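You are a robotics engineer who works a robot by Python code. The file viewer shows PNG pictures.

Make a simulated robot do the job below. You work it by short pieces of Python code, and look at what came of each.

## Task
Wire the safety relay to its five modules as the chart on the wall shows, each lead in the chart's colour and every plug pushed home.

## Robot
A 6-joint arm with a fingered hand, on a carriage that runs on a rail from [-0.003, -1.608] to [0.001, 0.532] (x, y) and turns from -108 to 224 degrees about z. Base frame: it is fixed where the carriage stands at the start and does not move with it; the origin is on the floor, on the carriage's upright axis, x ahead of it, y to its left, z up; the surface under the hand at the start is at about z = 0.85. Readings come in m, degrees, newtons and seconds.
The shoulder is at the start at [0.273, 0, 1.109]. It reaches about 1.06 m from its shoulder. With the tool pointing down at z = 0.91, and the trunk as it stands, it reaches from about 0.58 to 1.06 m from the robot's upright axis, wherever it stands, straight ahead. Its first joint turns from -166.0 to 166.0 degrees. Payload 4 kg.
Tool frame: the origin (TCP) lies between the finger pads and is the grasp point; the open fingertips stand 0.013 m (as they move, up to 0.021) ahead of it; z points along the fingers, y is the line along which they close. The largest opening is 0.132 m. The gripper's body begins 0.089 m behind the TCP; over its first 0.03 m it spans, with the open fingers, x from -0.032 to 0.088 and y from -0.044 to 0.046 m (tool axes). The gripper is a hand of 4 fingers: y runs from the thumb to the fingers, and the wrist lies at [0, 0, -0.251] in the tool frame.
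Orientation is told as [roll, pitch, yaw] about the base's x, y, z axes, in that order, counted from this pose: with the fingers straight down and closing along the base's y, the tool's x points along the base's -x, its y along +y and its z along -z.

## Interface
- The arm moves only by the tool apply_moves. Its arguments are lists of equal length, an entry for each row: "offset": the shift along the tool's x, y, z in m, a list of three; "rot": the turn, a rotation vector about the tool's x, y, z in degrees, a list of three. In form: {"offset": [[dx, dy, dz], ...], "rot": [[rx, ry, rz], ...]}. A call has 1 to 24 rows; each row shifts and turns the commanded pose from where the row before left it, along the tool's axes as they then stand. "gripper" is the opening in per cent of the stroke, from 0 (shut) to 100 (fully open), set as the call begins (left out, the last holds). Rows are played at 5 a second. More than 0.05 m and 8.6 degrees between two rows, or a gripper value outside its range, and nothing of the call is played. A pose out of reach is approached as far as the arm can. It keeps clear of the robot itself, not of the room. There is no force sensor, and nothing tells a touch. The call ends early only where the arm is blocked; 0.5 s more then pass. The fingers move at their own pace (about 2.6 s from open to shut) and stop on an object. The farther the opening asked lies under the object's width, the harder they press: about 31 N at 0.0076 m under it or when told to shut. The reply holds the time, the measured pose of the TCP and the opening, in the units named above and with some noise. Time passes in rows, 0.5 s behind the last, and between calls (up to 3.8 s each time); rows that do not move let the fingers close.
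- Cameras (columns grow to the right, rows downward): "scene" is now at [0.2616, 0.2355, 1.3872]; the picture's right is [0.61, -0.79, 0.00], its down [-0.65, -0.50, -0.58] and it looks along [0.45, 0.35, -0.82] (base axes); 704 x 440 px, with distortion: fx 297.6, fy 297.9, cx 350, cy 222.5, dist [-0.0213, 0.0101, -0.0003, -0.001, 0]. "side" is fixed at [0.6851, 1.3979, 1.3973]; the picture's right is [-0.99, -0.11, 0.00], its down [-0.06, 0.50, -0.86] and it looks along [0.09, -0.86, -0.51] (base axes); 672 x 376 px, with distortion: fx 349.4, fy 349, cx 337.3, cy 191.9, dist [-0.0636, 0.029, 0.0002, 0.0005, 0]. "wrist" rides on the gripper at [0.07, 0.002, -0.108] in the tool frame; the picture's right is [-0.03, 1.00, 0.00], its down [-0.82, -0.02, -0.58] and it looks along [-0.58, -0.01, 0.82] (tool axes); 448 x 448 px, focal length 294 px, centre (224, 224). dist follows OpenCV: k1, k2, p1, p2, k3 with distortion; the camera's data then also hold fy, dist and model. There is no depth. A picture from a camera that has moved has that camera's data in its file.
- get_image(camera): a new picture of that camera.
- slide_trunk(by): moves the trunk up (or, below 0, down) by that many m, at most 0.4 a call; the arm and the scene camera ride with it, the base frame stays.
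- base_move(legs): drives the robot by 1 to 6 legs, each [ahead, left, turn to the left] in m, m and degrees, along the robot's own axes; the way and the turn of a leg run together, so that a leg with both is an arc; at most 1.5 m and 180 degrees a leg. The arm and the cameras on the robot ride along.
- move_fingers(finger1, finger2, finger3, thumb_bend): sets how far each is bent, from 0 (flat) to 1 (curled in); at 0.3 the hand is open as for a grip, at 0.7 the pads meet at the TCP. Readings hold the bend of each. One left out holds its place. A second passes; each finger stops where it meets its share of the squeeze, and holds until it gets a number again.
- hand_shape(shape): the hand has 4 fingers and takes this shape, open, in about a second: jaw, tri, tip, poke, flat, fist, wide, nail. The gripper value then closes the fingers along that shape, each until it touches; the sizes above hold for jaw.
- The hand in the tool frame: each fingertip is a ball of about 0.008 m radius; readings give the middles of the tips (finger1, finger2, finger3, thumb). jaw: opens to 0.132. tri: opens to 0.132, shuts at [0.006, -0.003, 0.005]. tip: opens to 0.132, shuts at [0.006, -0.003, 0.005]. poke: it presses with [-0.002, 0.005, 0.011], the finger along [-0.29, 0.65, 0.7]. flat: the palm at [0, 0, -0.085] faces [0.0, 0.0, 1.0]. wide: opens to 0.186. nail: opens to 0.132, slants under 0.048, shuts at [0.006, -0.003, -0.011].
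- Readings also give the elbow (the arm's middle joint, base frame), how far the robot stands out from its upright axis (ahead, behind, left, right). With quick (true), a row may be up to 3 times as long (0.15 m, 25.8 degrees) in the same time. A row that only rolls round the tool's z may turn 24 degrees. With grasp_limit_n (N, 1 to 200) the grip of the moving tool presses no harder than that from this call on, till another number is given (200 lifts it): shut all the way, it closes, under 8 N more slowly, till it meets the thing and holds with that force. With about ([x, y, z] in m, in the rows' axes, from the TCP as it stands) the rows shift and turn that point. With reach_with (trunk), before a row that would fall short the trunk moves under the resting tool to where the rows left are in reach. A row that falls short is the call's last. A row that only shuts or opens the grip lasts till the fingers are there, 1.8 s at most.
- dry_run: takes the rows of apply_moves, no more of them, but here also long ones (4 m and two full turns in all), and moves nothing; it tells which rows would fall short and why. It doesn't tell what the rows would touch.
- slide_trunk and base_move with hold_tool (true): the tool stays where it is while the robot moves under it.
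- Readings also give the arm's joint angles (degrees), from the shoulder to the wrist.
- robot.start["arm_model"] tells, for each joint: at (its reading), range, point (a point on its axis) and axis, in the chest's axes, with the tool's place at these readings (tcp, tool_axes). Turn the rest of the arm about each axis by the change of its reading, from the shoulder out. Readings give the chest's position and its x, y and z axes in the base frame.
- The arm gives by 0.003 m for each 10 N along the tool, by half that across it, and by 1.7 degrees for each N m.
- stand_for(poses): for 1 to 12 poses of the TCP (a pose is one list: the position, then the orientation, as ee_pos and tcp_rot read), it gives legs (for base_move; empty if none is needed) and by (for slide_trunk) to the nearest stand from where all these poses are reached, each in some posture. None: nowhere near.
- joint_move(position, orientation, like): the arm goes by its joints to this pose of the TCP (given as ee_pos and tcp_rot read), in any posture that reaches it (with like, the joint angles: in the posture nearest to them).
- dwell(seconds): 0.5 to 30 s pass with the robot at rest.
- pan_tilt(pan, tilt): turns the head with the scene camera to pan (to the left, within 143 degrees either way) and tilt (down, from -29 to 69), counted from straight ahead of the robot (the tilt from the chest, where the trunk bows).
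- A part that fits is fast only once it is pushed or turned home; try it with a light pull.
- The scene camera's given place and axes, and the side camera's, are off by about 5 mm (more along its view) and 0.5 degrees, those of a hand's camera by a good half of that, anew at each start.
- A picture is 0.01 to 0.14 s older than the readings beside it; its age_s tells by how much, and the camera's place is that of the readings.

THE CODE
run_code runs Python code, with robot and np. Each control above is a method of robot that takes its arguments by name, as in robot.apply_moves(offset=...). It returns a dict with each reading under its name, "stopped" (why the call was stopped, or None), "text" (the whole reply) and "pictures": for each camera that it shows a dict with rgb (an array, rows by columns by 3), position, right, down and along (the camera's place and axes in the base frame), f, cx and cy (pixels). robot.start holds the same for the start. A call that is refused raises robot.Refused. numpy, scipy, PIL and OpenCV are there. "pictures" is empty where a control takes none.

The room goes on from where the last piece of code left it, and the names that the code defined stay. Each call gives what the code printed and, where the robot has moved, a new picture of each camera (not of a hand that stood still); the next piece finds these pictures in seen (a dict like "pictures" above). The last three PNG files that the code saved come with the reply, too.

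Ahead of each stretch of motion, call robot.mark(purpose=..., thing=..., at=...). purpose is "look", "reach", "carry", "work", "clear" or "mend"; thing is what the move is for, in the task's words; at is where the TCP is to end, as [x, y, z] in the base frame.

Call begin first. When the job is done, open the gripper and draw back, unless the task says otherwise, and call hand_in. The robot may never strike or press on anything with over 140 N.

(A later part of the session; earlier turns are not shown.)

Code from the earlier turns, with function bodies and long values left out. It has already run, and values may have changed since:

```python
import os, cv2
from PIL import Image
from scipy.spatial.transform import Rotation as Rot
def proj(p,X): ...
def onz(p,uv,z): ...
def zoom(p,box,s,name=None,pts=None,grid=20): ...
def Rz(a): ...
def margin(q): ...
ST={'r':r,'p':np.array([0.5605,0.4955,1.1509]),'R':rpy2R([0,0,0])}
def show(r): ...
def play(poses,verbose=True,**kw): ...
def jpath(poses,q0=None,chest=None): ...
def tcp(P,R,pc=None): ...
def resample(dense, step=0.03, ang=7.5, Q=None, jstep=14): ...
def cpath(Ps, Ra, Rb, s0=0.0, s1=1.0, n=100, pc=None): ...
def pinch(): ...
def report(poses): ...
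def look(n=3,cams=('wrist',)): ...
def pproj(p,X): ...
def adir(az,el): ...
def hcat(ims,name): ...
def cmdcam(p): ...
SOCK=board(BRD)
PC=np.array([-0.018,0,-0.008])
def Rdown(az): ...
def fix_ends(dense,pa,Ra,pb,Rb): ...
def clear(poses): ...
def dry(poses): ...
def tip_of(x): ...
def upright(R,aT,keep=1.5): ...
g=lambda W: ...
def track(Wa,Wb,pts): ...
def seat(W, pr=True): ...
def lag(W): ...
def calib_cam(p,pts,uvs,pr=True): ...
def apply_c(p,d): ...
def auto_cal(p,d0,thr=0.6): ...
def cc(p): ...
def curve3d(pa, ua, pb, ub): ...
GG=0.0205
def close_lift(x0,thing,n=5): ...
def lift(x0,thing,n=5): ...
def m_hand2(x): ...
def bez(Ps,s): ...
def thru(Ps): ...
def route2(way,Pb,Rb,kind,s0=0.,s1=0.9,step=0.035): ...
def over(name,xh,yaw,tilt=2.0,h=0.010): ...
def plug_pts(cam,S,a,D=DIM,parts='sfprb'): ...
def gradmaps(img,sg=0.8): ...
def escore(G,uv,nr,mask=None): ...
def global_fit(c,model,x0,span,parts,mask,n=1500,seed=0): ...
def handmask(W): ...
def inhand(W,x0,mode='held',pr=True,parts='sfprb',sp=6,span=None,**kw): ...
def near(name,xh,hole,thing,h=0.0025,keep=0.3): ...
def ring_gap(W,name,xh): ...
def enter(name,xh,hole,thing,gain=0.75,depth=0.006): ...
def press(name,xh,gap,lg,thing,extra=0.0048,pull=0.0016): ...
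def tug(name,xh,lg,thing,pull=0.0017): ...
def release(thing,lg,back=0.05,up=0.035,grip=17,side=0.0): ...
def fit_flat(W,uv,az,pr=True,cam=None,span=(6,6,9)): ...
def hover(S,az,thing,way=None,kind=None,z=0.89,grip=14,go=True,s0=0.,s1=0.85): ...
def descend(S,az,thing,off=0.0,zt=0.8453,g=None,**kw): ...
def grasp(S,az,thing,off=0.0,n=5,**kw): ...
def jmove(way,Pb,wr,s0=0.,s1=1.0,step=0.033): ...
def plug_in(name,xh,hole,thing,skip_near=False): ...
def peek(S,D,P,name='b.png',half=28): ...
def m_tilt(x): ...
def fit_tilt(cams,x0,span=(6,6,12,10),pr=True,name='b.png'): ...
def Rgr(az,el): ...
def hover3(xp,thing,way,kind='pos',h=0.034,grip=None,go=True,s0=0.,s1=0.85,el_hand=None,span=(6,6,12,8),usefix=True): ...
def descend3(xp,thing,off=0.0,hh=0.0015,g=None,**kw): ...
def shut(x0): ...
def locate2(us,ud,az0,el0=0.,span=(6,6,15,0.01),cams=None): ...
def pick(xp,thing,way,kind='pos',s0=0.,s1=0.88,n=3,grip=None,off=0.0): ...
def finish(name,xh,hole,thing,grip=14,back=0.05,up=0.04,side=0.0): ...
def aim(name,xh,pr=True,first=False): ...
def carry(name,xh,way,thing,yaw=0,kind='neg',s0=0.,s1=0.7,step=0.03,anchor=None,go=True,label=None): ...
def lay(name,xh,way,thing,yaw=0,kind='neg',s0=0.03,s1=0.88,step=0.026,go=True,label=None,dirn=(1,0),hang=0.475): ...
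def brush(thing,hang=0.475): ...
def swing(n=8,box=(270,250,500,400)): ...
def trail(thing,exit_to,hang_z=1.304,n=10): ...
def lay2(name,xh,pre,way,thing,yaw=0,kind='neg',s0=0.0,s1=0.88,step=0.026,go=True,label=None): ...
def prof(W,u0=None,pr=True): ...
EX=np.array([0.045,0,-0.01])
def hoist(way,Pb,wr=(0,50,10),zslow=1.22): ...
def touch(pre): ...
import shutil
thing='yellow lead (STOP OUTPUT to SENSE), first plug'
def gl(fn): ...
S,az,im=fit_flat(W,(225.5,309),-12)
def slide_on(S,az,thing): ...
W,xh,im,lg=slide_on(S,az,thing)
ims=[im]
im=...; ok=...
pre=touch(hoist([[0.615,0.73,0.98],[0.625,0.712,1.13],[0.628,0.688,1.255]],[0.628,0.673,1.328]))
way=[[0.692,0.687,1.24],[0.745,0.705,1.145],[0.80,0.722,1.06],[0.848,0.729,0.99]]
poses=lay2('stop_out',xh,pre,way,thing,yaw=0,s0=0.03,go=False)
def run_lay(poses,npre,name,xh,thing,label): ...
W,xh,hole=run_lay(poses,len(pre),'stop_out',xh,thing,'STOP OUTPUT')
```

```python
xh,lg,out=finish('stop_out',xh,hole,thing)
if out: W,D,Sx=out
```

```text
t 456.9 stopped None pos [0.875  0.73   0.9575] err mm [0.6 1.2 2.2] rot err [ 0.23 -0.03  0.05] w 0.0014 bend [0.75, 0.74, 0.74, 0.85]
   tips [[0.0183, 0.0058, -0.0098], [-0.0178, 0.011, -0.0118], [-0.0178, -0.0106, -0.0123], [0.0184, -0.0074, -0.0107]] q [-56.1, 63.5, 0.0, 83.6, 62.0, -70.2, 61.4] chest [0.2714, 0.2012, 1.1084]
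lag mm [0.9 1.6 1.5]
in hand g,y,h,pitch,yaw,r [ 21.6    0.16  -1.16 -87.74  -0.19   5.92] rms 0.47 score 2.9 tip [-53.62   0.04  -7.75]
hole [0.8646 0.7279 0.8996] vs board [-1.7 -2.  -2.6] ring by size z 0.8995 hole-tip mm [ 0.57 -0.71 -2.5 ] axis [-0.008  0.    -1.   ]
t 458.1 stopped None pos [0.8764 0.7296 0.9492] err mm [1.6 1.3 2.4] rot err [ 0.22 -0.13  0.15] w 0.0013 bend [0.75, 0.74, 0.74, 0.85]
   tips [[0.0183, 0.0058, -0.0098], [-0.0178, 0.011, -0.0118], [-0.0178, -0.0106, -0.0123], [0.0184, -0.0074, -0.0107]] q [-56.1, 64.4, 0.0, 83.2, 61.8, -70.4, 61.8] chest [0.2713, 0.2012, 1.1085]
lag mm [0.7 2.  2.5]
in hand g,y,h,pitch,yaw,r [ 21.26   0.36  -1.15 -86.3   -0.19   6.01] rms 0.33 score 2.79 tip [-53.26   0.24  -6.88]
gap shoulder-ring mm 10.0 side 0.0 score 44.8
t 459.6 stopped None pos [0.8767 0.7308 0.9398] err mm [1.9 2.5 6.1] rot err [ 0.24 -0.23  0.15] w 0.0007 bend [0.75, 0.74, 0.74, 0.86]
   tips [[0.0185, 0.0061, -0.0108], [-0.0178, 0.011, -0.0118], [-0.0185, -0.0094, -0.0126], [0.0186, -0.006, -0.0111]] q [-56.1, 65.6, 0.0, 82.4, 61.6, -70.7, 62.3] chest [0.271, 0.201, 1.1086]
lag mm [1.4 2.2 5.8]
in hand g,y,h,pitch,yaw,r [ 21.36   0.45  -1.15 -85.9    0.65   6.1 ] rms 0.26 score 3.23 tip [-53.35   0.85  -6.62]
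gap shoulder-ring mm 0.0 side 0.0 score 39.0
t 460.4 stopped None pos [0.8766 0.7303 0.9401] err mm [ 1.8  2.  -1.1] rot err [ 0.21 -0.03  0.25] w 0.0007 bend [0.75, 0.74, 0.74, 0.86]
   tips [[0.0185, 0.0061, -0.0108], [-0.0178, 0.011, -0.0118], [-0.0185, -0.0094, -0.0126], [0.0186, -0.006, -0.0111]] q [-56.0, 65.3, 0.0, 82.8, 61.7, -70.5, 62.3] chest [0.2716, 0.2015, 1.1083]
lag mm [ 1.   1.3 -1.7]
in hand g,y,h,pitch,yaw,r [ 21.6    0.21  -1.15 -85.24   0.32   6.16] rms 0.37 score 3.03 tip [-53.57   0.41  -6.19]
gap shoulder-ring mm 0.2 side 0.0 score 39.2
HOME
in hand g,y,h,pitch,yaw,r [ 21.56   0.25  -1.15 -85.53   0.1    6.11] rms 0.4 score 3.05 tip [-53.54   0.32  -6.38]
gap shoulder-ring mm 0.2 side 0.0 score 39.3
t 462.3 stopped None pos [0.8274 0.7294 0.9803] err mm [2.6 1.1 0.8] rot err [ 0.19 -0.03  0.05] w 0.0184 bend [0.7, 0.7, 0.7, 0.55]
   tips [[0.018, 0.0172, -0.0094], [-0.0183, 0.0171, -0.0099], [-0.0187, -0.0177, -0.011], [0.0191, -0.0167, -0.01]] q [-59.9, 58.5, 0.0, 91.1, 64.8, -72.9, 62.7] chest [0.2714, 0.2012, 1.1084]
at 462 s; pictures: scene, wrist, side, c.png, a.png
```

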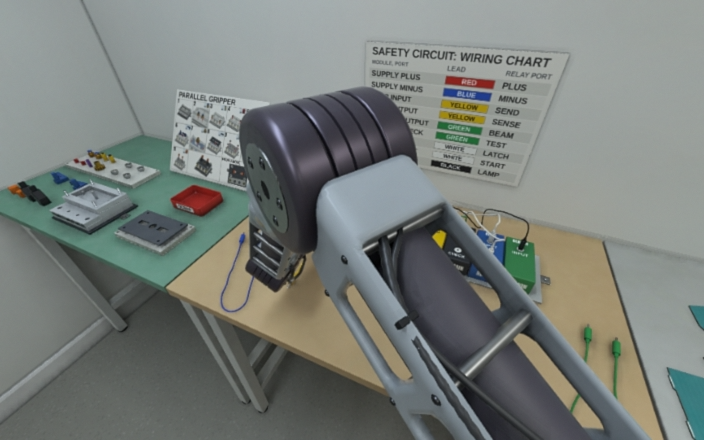

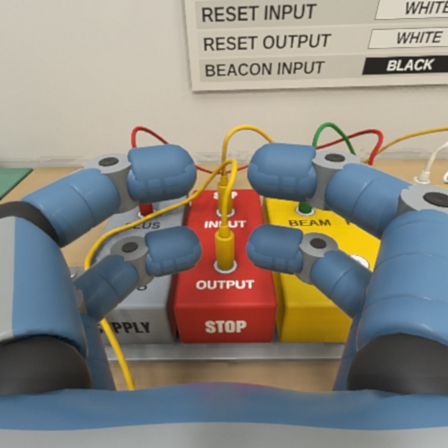

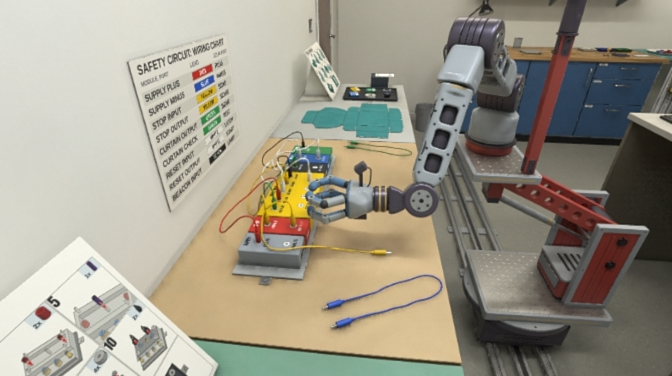

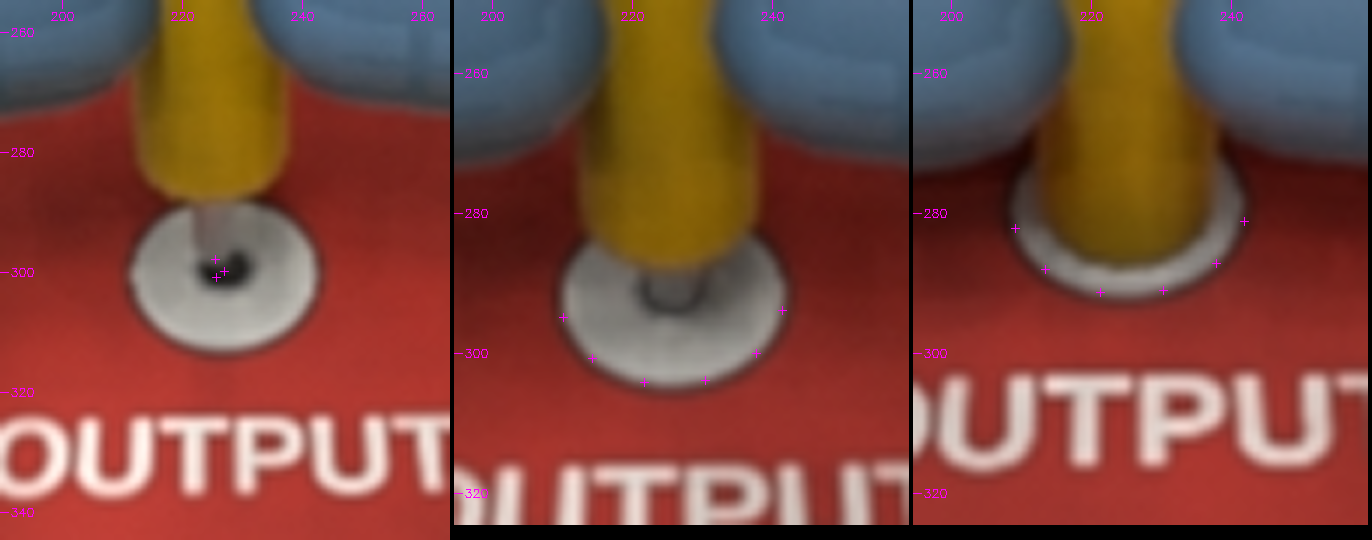

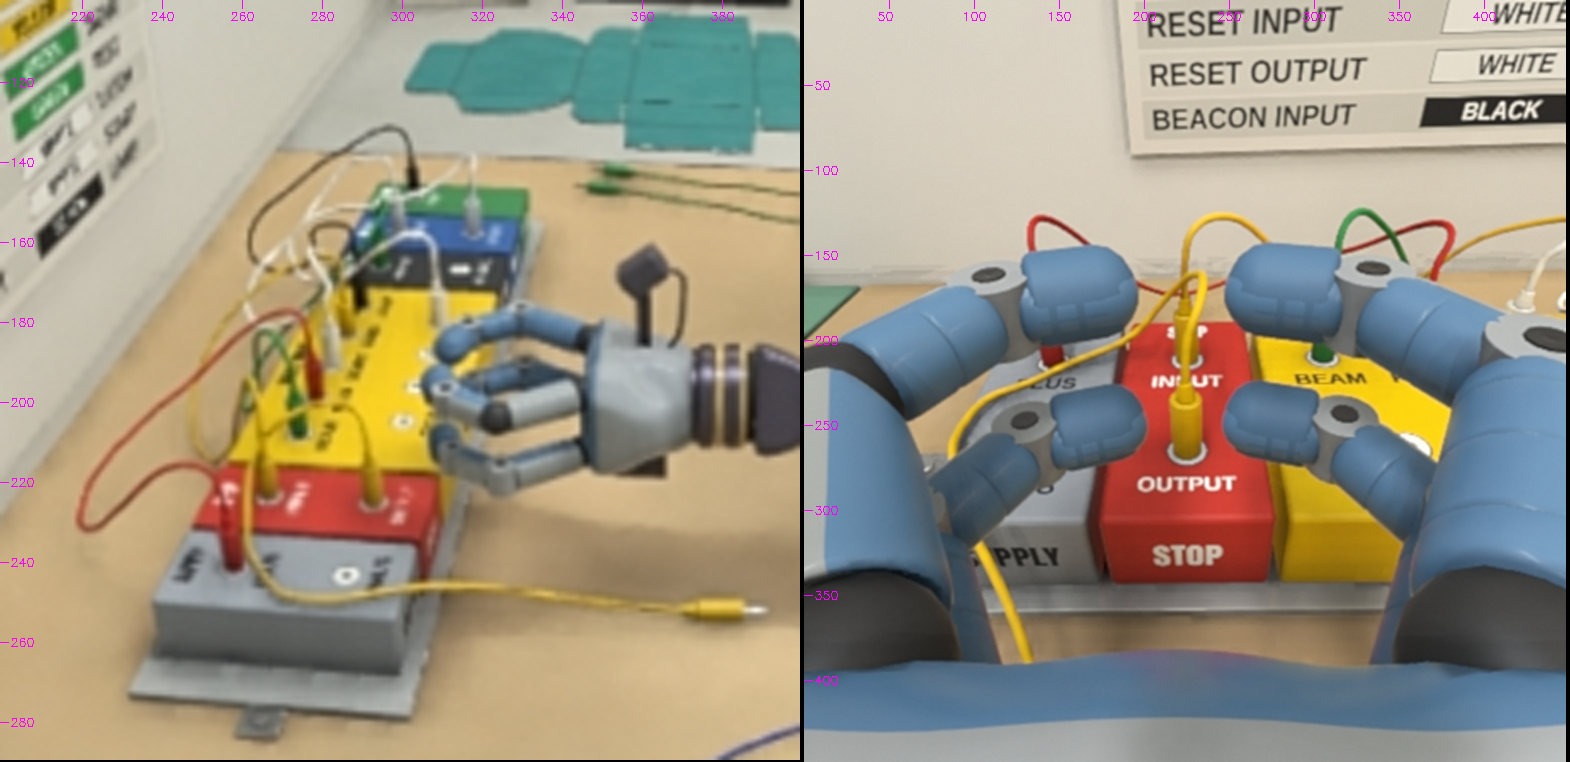

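```python
cs,cd=cc(Sx),cc(D)
xp=locate2(None,(385,252),188,cams=[cd],span=(5,6,15,0.01)); shutil.copy('b.png','c.png')
thing='yellow lead (STOP OUTPUT to SENSE), second plug'
W,xh,ok=pick(xp,thing,way=[[0.76,0.738,0.975],[0.70,0.748,0.95]])
```

```text
plug x,y,az,el [642.74 752.77 191.9    0.  ] score 2.13
16 rows; max ik err 2e-05 min margin 39.5 min|j6| 0.2 max dq [ 2.  4.  0.  7.  7. 11.  7.] q end [-54.  54.   0.  72.  -0.  54. 132.]
  wrist x 0.569 0.691 z min 1.003 j1 min -60.0
  clearance mm [ 79  83  87  91  95  98 100 100  98  92  85  77  68  60  46  35] x max 0.822
t 466.1 stopped None pos [0.6818 0.761  0.8836] err mm [1.4 0.3 1.6] rot err [-0.14  0.18  0.  ] w 0.0184 bend [0.7, 0.7, 0.7, 0.55]
   tips [[0.018, 0.0172, -0.0094], [-0.0183, 0.0171, -0.0099], [-0.0187, -0.0177, -0.011], [0.0191, -0.0167, -0.01]] q [-53.6, 54.3, 0.0, 71.8, 0.0, 54.1, 132.0] chest [0.2714, 0.2012, 1.1085]
flat [639.76 752.45 185.81] rms 0.44 score 4.11
t 467.6 stopped None pos [0.6791 0.7574 0.8473] err mm [1.  1.1 2. ] rot err [-0.02  0.2  -0.11] w 0.0187 bend [0.7, 0.7, 0.7, 0.55]
   tips [[0.0179, 0.0174, -0.011], [-0.0183, 0.0171, -0.0099], [-0.0187, -0.0177, -0.011], [0.0191, -0.0167, -0.01]] q [-53.6, 56.5, 0.0, 73.4, 0.1, 50.2, 138.1] chest [0.2713, 0.2012, 1.1085]
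lag mm [1.5 1.4 1.6]
in hand g,y,h,pitch,yaw,r [ 20.48   0.56  -1.54 -89.31  -0.06   5.9 ] rms 0.36 score 4.19 tip [-52.5    0.52  -9.12]
t 469.1 stopped None pos [0.6792 0.757  0.847 ] err mm [1.1 0.7 1.7] rot err [-0.01  0.1  -0.11] w 0.0023 bend [0.75, 0.73, 0.73, 0.61]
   tips [[0.0182, 0.0059, -0.0112], [-0.0182, 0.0119, -0.0105], [-0.0184, -0.0121, -0.0111], [0.0191, -0.0089, -0.0107]] q [-53.6, 56.5, 0.0, 73.5, 0.0, 50.1, 138.1] chest [0.2714, 0.2012, 1.1084]
in hand g,y,h,pitch,yaw,r [ 20.53  -0.09  -1.54 -89.53   1.73   5.82] rms 0.43 score 3.14 tip [-52.53   0.95  -9.25]
front gap 24.0 [[0.0182, 0.0059, -0.0112], [-0.0182, 0.0119, -0.0105], [-0.0184, -0.0121, -0.0111], [0.0191, -0.0089, -0.0107]]
t 470.3 stopped None pos [0.6792 0.7581 0.8711] err mm [1.1 1.8 1.8] rot err [-0.02  0.2  -0.11] w 0.0014 bend [0.75, 0.73, 0.73, 0.85]
   tips [[0.0181, 0.0064, -0.011], [-0.0182, 0.0119, -0.0105], [-0.0184, -0.0121, -0.0111], [0.0197, -0.0076, -0.0102]] q [-53.6, 54.6, 0.0, 73.3, 0.1, 52.2, 138.1] chest [0.2713, 0.2012, 1.1085]
in hand g,y,h,pitch,yaw,r [ 20.59  -0.08  -1.53 -89.4    1.61   5.77] rms 0.32 score 3.76 tip [-52.59   0.89  -9.17]
front gap 24.0
held
at 470 s; pictures: scene, wrist, side, c.png, b.png, a.png
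```

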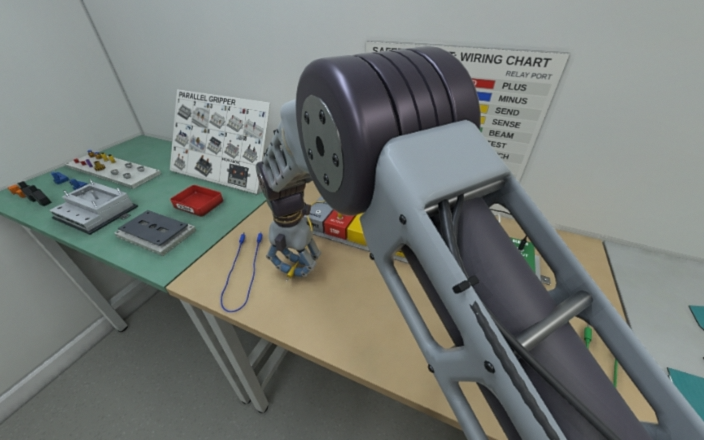

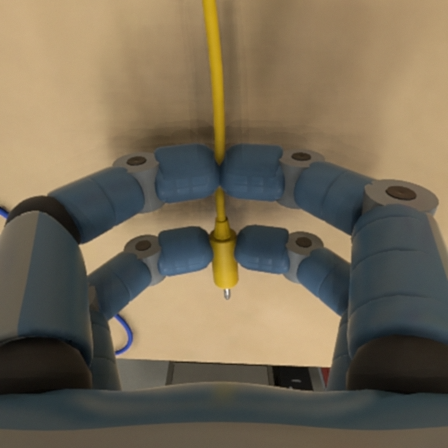

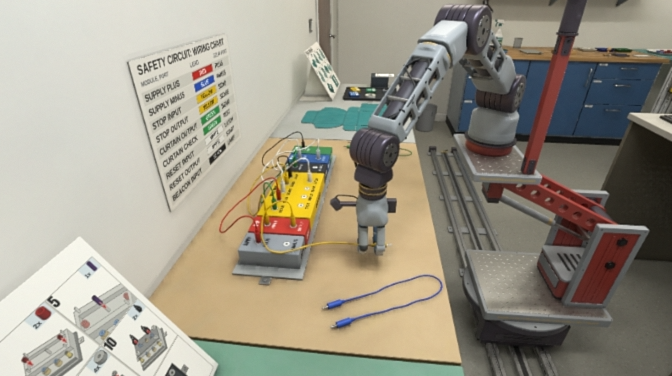

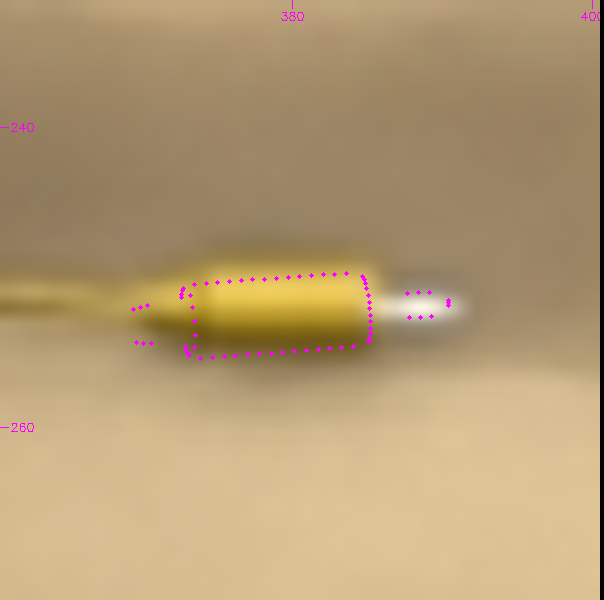

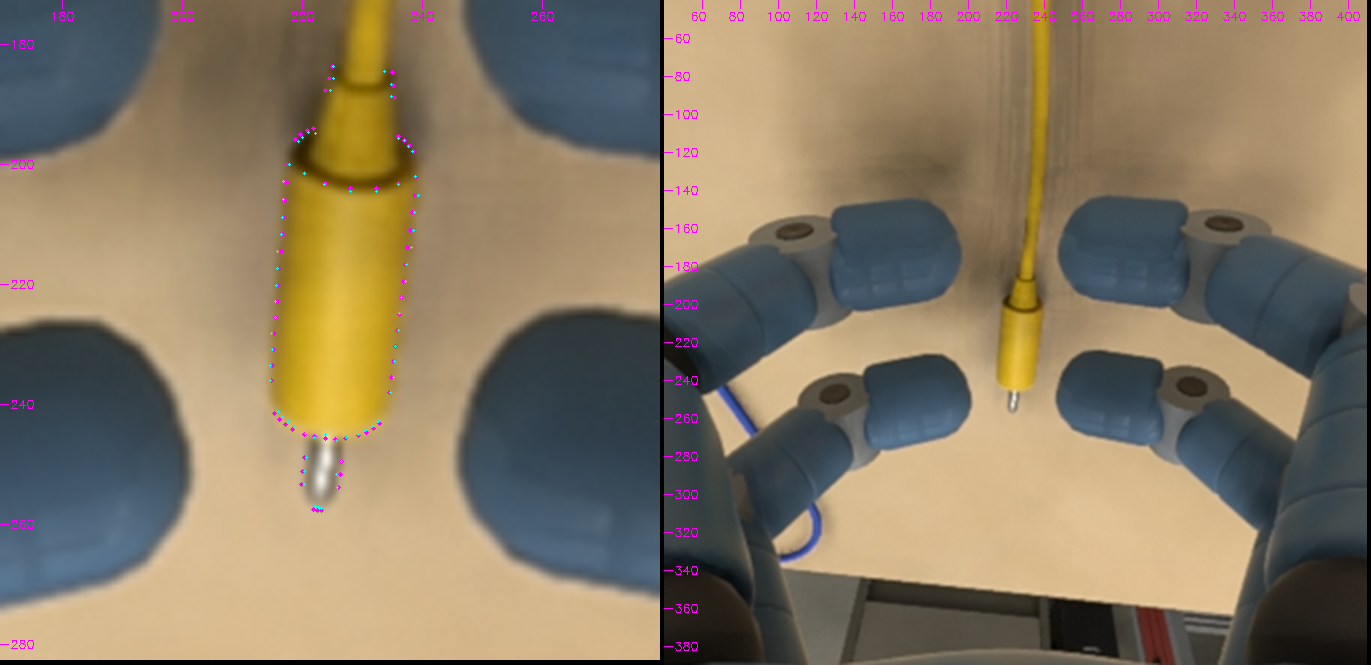

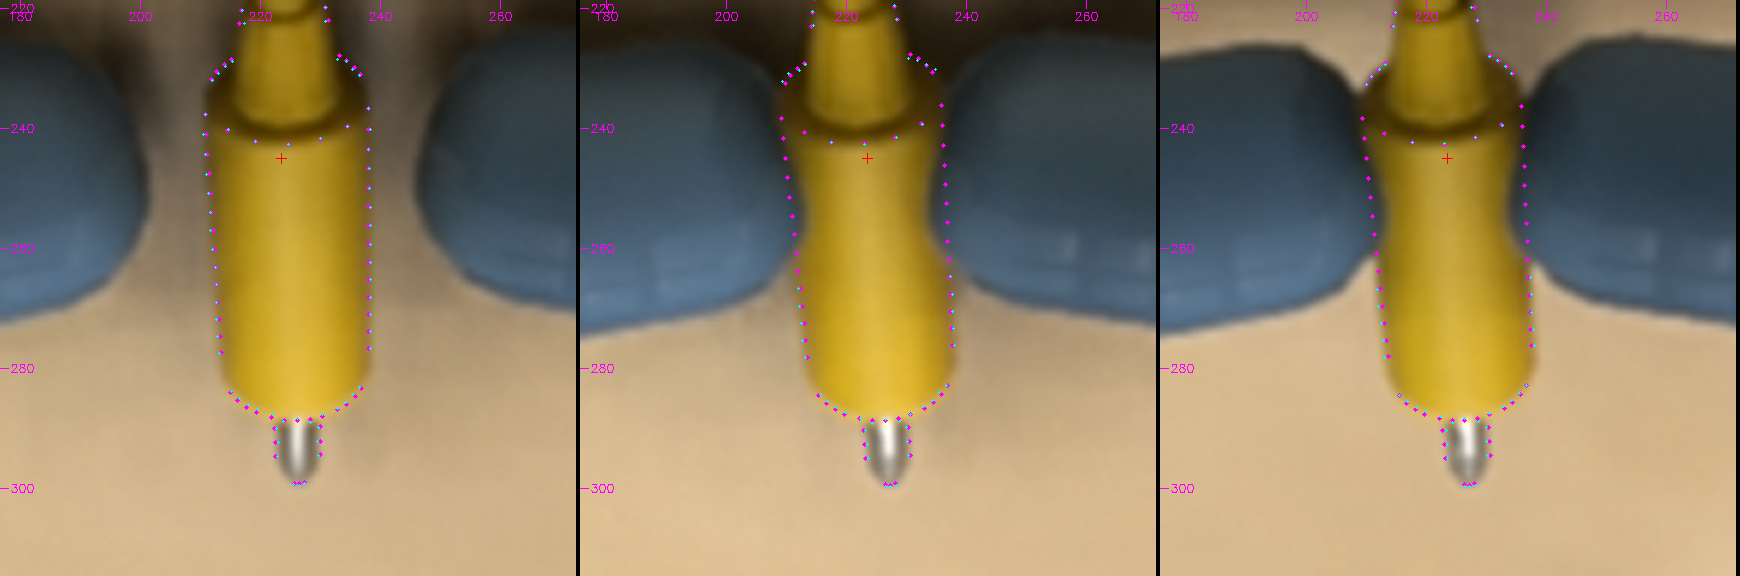

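```python
W,xh,hole=carry('SENSE',xh,[[0.72,0.755,0.975],[0.82,0.75,1.11],[0.93,0.715,1.19],[1.015,0.64,1.16],[1.02,0.572,1.085],[0.957,0.551,1.055],[0.888,0.549,1.017]],thing,yaw=-18,s1=0.75,anchor='stop_out')
```

```text
32 rows; max ik err 1e-05 min margin 35.9 min|j6| 0.3 max dq [2. 3. 0. 6. 4. 5. 5.] q end [-48.  56.   0. 101.  70. -78.  70.]
  wrist x 0.639 0.793 z min 0.979 j1 min -53.0
  clearance mm [ 32  54  76  98 120 142 163 156 180 204 191 210 228 243 254 259 257 258 243 225 203 181 159 142 131 116 106  91  69  41  19   9] x max 1.041
span max 0.28
t 478.0 stopped None pos [0.8782 0.544  0.9664] err mm [0.5 0.8 3.3] rot err [ 0.1 -0.2 -0.1] w 0.0 bend [0.77, 0.74, 0.73, 0.85]
   tips [[0.0183, 0.0039, -0.0105], [-0.018, 0.01, -0.0106], [-0.018, -0.0108, -0.0119], [0.0186, -0.0062, -0.0118]] q [-48.7, 56.2, 0.0, 100.8, 70.0, -77.9, 69.8] chest [0.2714, 0.2012, 1.1085]
lag mm [0.  1.4 2.6]
in hand g,y,h,pitch,yaw,r [ 20.96  -0.12  -1.53 -87.89   1.27   5.95] rms 0.44 score 2.8 tip [-52.99   0.65  -8.25]
hole [0.8638 0.5459 0.8996] vs board [-2.2 -1.6 -2.6] ring by size z 0.8959 hole-tip mm [ -2.98  -1.38 -11.17] axis [-0.027  0.008 -1.   ]
at 478 s; pictures: scene, wrist, side, a.png
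```

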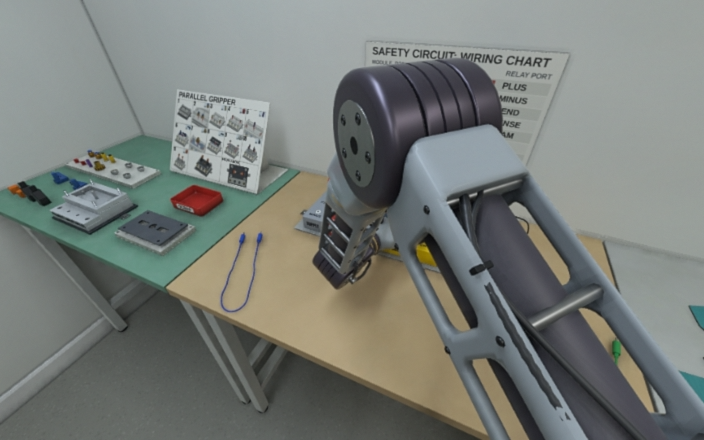

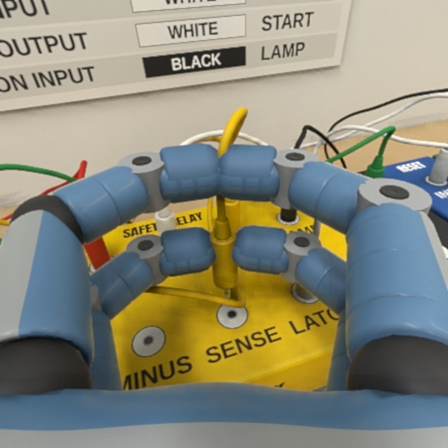

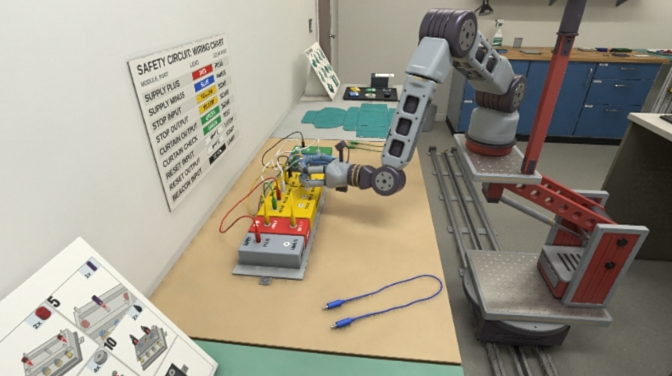

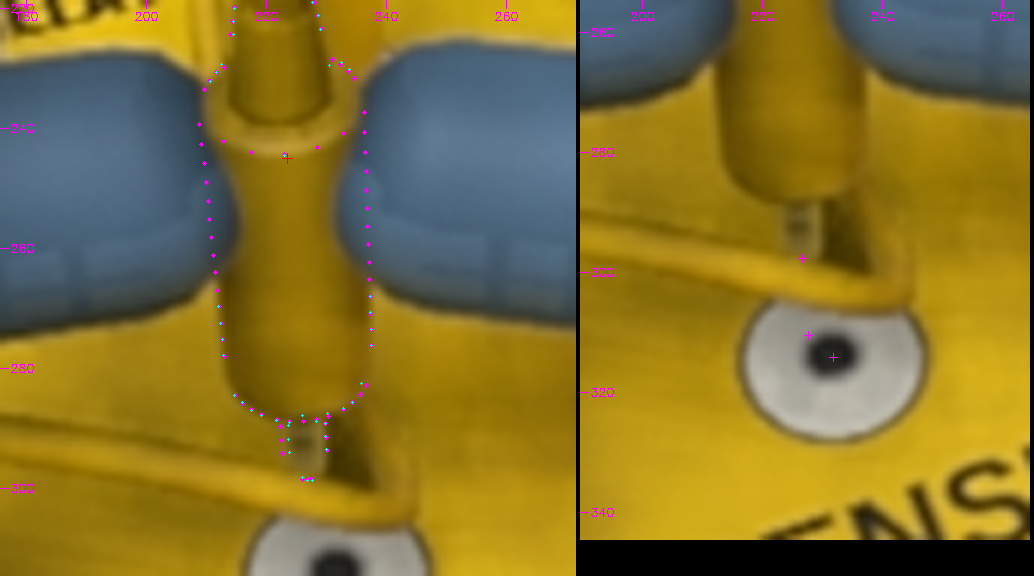

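```python
W,D,Sx=look(5,('wrist','side','scene'))
hcat([zoom(W,(100,90,340,370),3.4),zoom(D,(255,150,335,235),11,grid=10)],'a.png')
c=cmdcam(W)
for uv in ((226,301.5),(241,303),(190,291),(150,289)):
    print(uv,[onz(c,np.array(uv,float),z)[0][:2].round(4) for z in (0.9015,0.91,0.92)])
print(pproj(cc(D),np.array([SOCK['SENSE'],SOCK['MINUS'],SOCK['TEST']])) if False else proj(cc(D),np.array([SOCK['SENSE'],SOCK['MINUS'],SOCK['TEST']])))
```

```text
(226, 301.5) [array([0.8711, 0.5466]), array([0.8651, 0.5482]), array([0.858 , 0.5501])]
(241, 303) [array([0.8674, 0.5392]), array([0.8616, 0.5413]), array([0.8548, 0.5437])]
(190, 291) [array([0.885 , 0.5637]), array([0.8781, 0.5642]), array([0.87  , 0.5648])]
(150, 289) [array([0.8945, 0.5854]), array([0.887 , 0.5845]), array([0.8782, 0.5835])]
[[306.7439 188.0902]
 [303.7487 196.1459]
 [300.5081 204.8697]]
at 478 s; pictures: a.png
```

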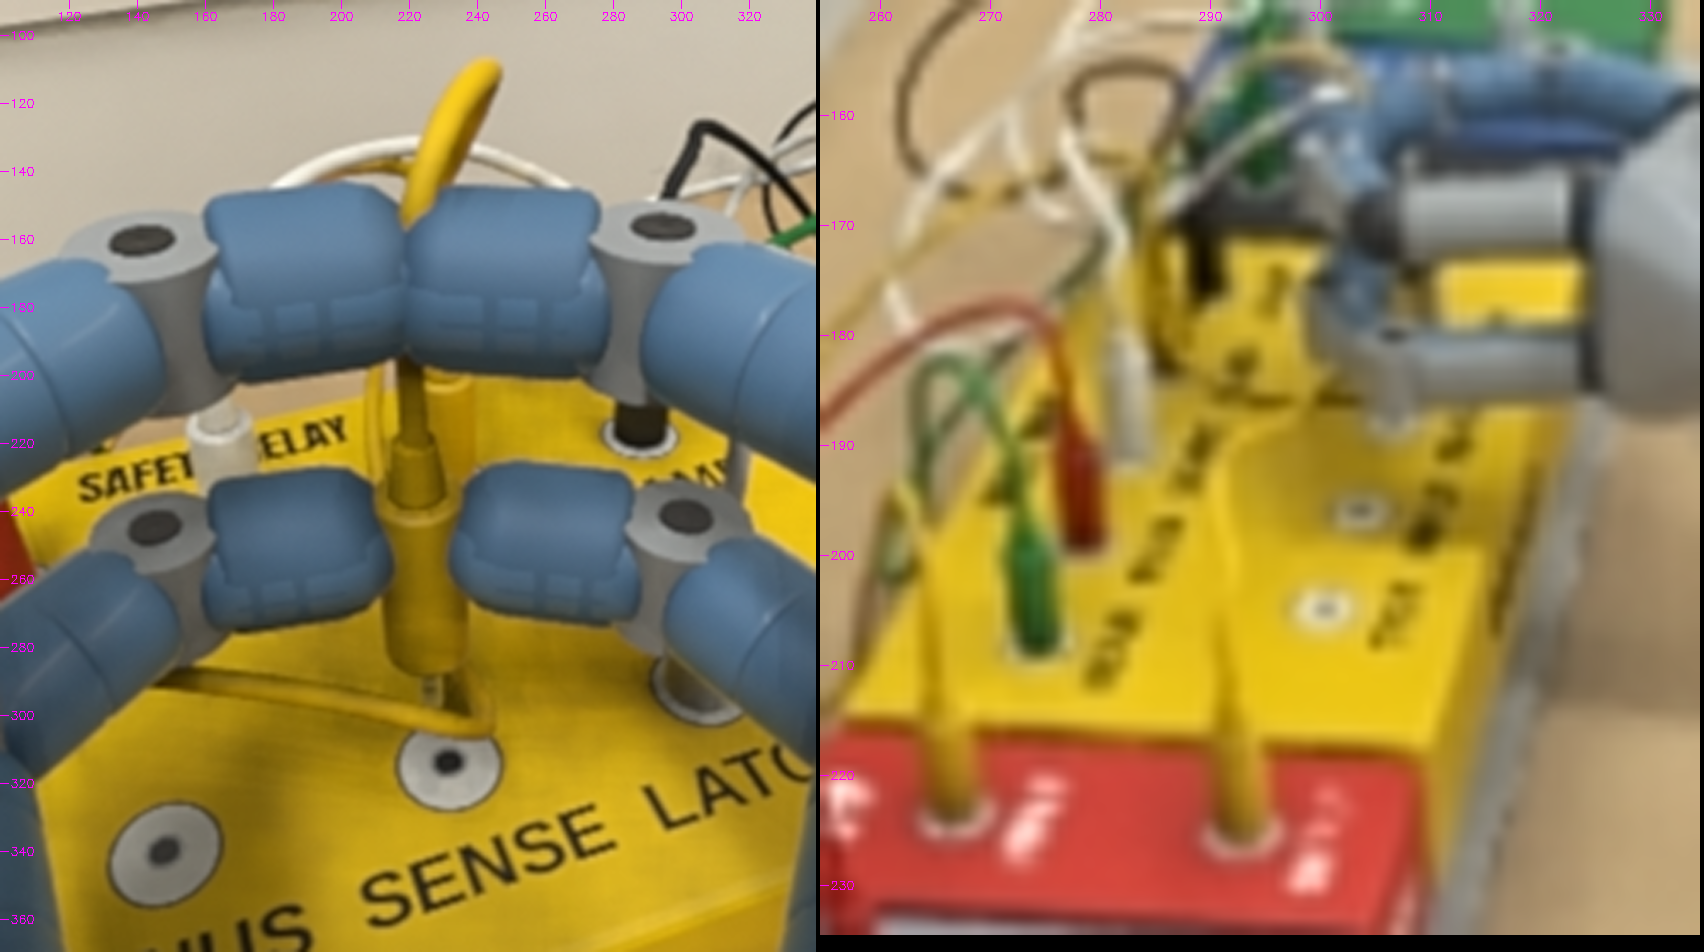

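```python
D=look(12,('side',)); cd=cc(D)
img=D['rgb'].astype(float); sub=img[165:215,278:322]
y=(sub[...,0]+sub[...,1])/2; y=np.clip((y-110)/(235-110),0,1)*255
big=cv2.resize(y.astype(np.uint8),None,fx=18,fy=18,interpolation=cv2.INTER_CUBIC); big=np.dstack([big]*3).copy()
col=cv2.resize(D['rgb'][165:215,278:322],None,fx=18,fy=18,interpolation=cv2.INTER_CUBIC).copy()
for z,cl in ((0.9015,(255,0,0)),(0.91,(0,255,0)),(0.92,(0,128,255))):
    P=onz(c,np.array([(238,288),(242,297),(241,303),(226,301.5),(208,296),(190,292.5),(170,290),(150,289)],float),z)
    for u in proj(cd,P): cv2.circle(big,(int((u[0]-278+0.5)*18),int((u[1]-165+0.5)*18)),4,cl,-1)
hcat([col,big],'a.png'); zoom(W,(200,270,260,330),12,'b.png',grid=10)
```

```text
at 478 s; pictures: a.png, b.png
```

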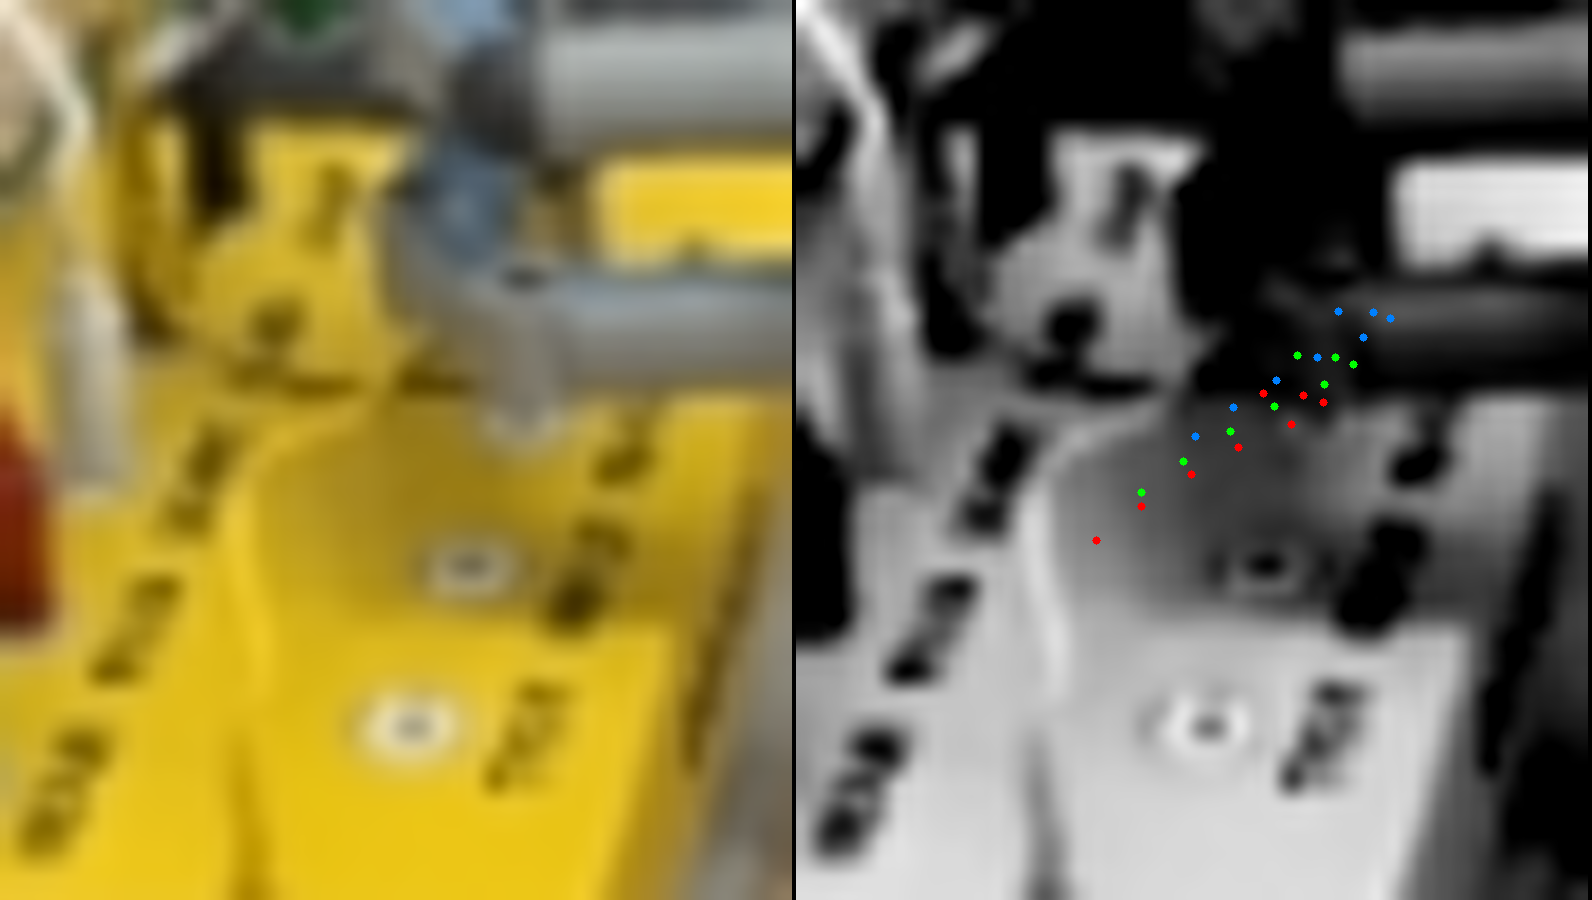

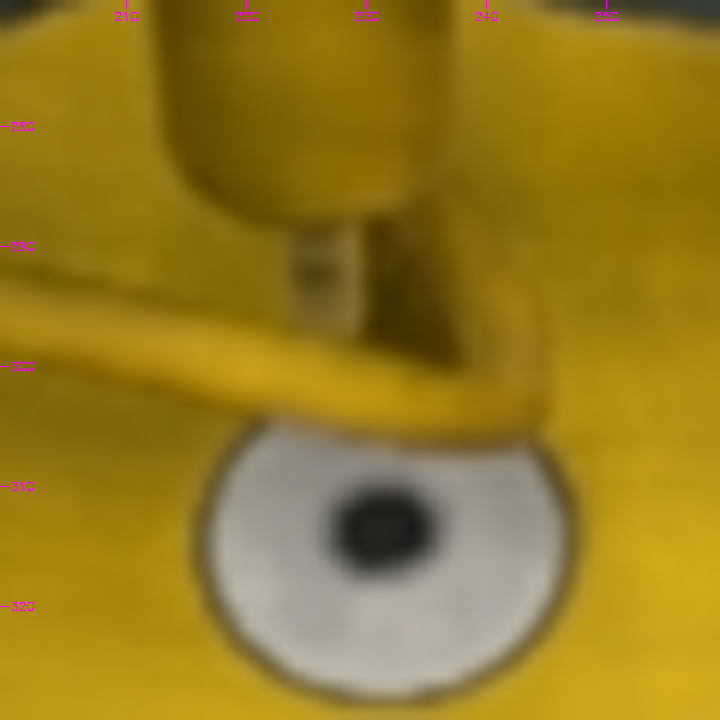

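```python
xh0=xh.copy()
Pb,Rb=over('SENSE',xh,-18,tilt=0.5,h=0.014)
way=[[0.872,0.552,1.03],[0.90,0.59,1.14],[0.96,0.65,1.20],[1.04,0.69,1.18],[1.075,0.68,1.10],[1.075,0.615,1.056],[1.04,0.558,1.052],[0.96,0.55,1.054],[0.888,0.549,1.017]]
fpath=thru([pinch()]+way+[Pb]); Ra=ST['R'].copy(); dense=[]
for s in np.linspace(0,1,201):
    yw=18*np.sin(np.pi*np.clip(s/0.8,0,1))**2
    R=Rz(yw)@(Ra@Rot.from_rotvec(Rot.from_matrix(Ra.T@Rb).as_rotvec()*s).as_matrix()); dense.append((tcp(fpath(s),R),R))
poses=resample(dense,step=0.031); Q=report(poses); clear(poses); Q,E=jpath(poses)
if E.max()<1e-3 and min(margin(q) for q in Q)>3:
    robot.mark(purpose='mend', thing=thing+': lay the slack behind the far row', at=poses[-1][0].tolist())
    k=int(np.argmin([np.linalg.norm(p+R@PC-[1.04,0.558,1.052]) for p,R in poses]))+1; print(k)
    play(poses[:k]); W,D,Sx=look(2,('wrist','side','scene')); rest=poses[k:]
    hcat([zoom(D,(190,110,340,270),5),zoom(W,(0,0,448,448),1.7)],'a.png')
```

```text
31 rows; max ik err 1e-05 min margin 36.2 min|j6| 47.6 max dq [2. 5. 0. 7. 2. 3. 4.] q end [-49.  57.   0. 101.  69. -79.  70.]
  wrist x 0.639 0.841 z min 0.978 j1 min -49.0
  clearance mm [ 22  52  82 112 140 168 193 217 237 253 263 270 265 250 227 199 172 149 133 122 118 118 121 122 117 109  95  73  44  22  12] x max 1.09
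22
t 483.0 stopped None pos [1.0542 0.5594 1.0699] err mm [0.7 0.6 0.8] rot err [-0.08 -0.03  0.05] w 0.0 bend [0.77, 0.74, 0.74, 0.85]
   tips [[0.0183, 0.0039, -0.0105], [-0.0176, 0.0099, -0.0122], [-0.018, -0.0108, -0.0119], [0.0186, -0.0062, -0.0118]] q [-38.2, 58.0, 0.0, 73.1, 67.4, -62.2, 47.0] chest [0.2714, 0.2013, 1.1084]
at 483 s; pictures: scene, wrist, side, a.png
```

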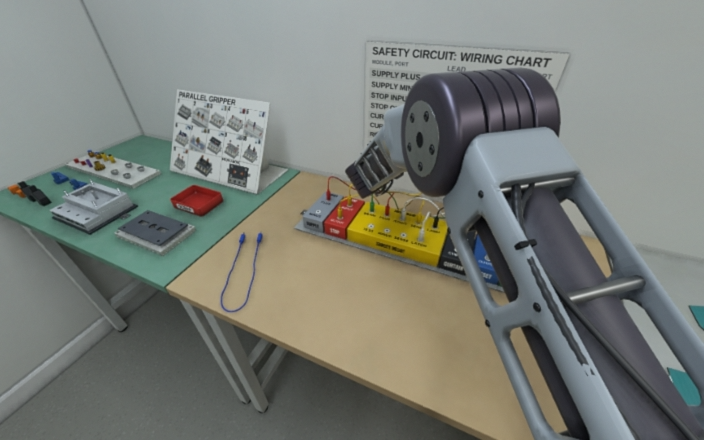

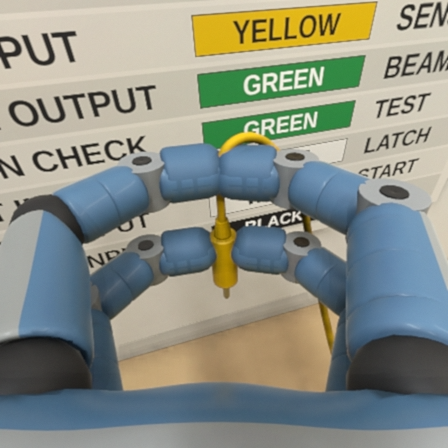

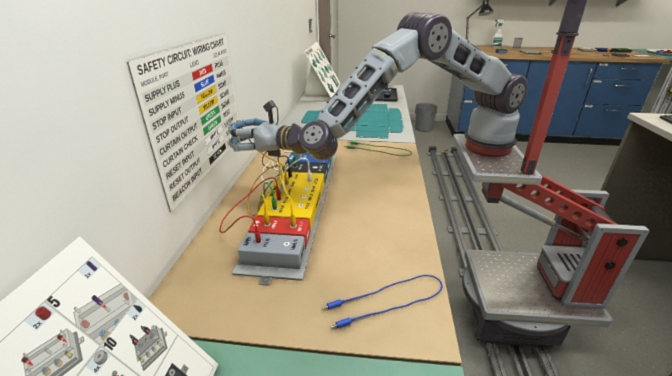

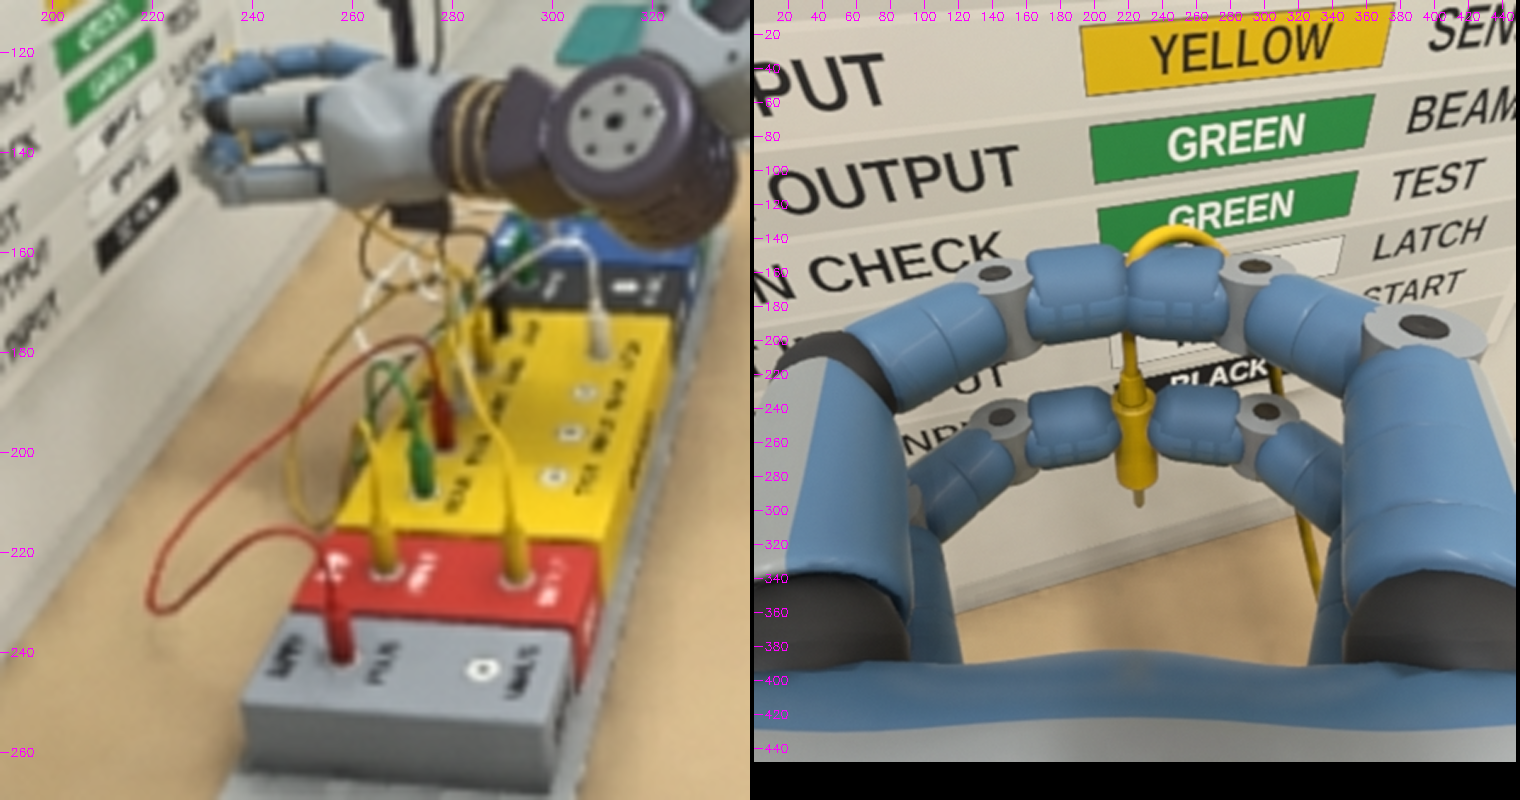

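```python
Rb_s=Rb.copy(); Pb_s=Pb.copy()
def yawpath(pts,yaws,step=0.031,Rref=None,y0=-18):
    pts=[pinch()]+[np.array(p,float) for p in pts]; fp=thru(pts); t=np.r_[0,np.cumsum(np.linalg.norm(np.diff(np.array(pts),axis=0),axis=1))]; t/=t[-1]
    from scipy.interpolate import PchipInterpolator
    cur=np.degrees(np.arctan2(ST['R'][1,2],ST['R'][0,2])); fy=PchipInterpolator(t,[cur]+list(yaws)); ref=np.degrees(np.arctan2(Rref[1,2],Rref[0,2]))
    dense=[]
    for s in np.linspace(0,1,201):
        R=Rz(float(fy(s))-ref)@Rref; dense.append((tcp(fp(s),R),R))
    dense=fix_ends(dense,ST['p'],ST['R'],dense[-1][0],dense[-1][1])
    poses=resample(dense,step=step); Q=report(poses); clear(poses); Q,E=jpath(poses)
    H=np.array([p+R@EX for p,R in poses]); print('span',np.linalg.norm(H-[0.866,0.73,0.937],axis=1).max().round(3))
    return poses,(E.max()<1e-3 and min(margin(q) for q in Q)>3)
poses,good=yawpath([[0.95,0.525,1.085],[0.86,0.475,1.10],[0.835,0.445,1.095]],[8,25,30],Rref=Rb_s)
if good:
    robot.mark(purpose='mend', thing=thing+': bring the cord round to the left', at=poses[-1][0].tolist())
    play(poses); W,D,Sx=look(2,('wrist','side','scene'))
    hcat([zoom(D,(230,80,380,240),5),zoom(W,(0,0,448,448),1.7)],'a.png')
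```

```text
10 rows; max ik err 1e-05 min margin 10.7 min|j6| 58.7 max dq [ 4.  6.  0. 12. 11.  3.  9.] q end [-19.  26.   0. 136. -12. -70.  95.]
  wrist x 0.626 0.799 z min 1.086 j1 min -38.0
  clearance mm [123 132 141 146 154 160 163 163 160 158] x max 1.046
span 0.362
t 485.7 stopped None pos [0.8437 0.4504 1.1148] err mm [0.9 1.3 2.2] rot err [-0.12  0.29 -0.17] w 0.0 bend [0.77, 0.74, 0.73, 0.85]
   tips [[0.0183, 0.0039, -0.0105], [-0.0176, 0.0099, -0.0122], [-0.018, -0.0108, -0.0119], [0.0186, -0.0062, -0.0118]] q [-19.2, 26.0, 0.0, 136.4, -11.1, -69.7, 94.7] chest [0.2714, 0.2013, 1.1084]
at 486 s; pictures: scene, wrist, side, a.png
```

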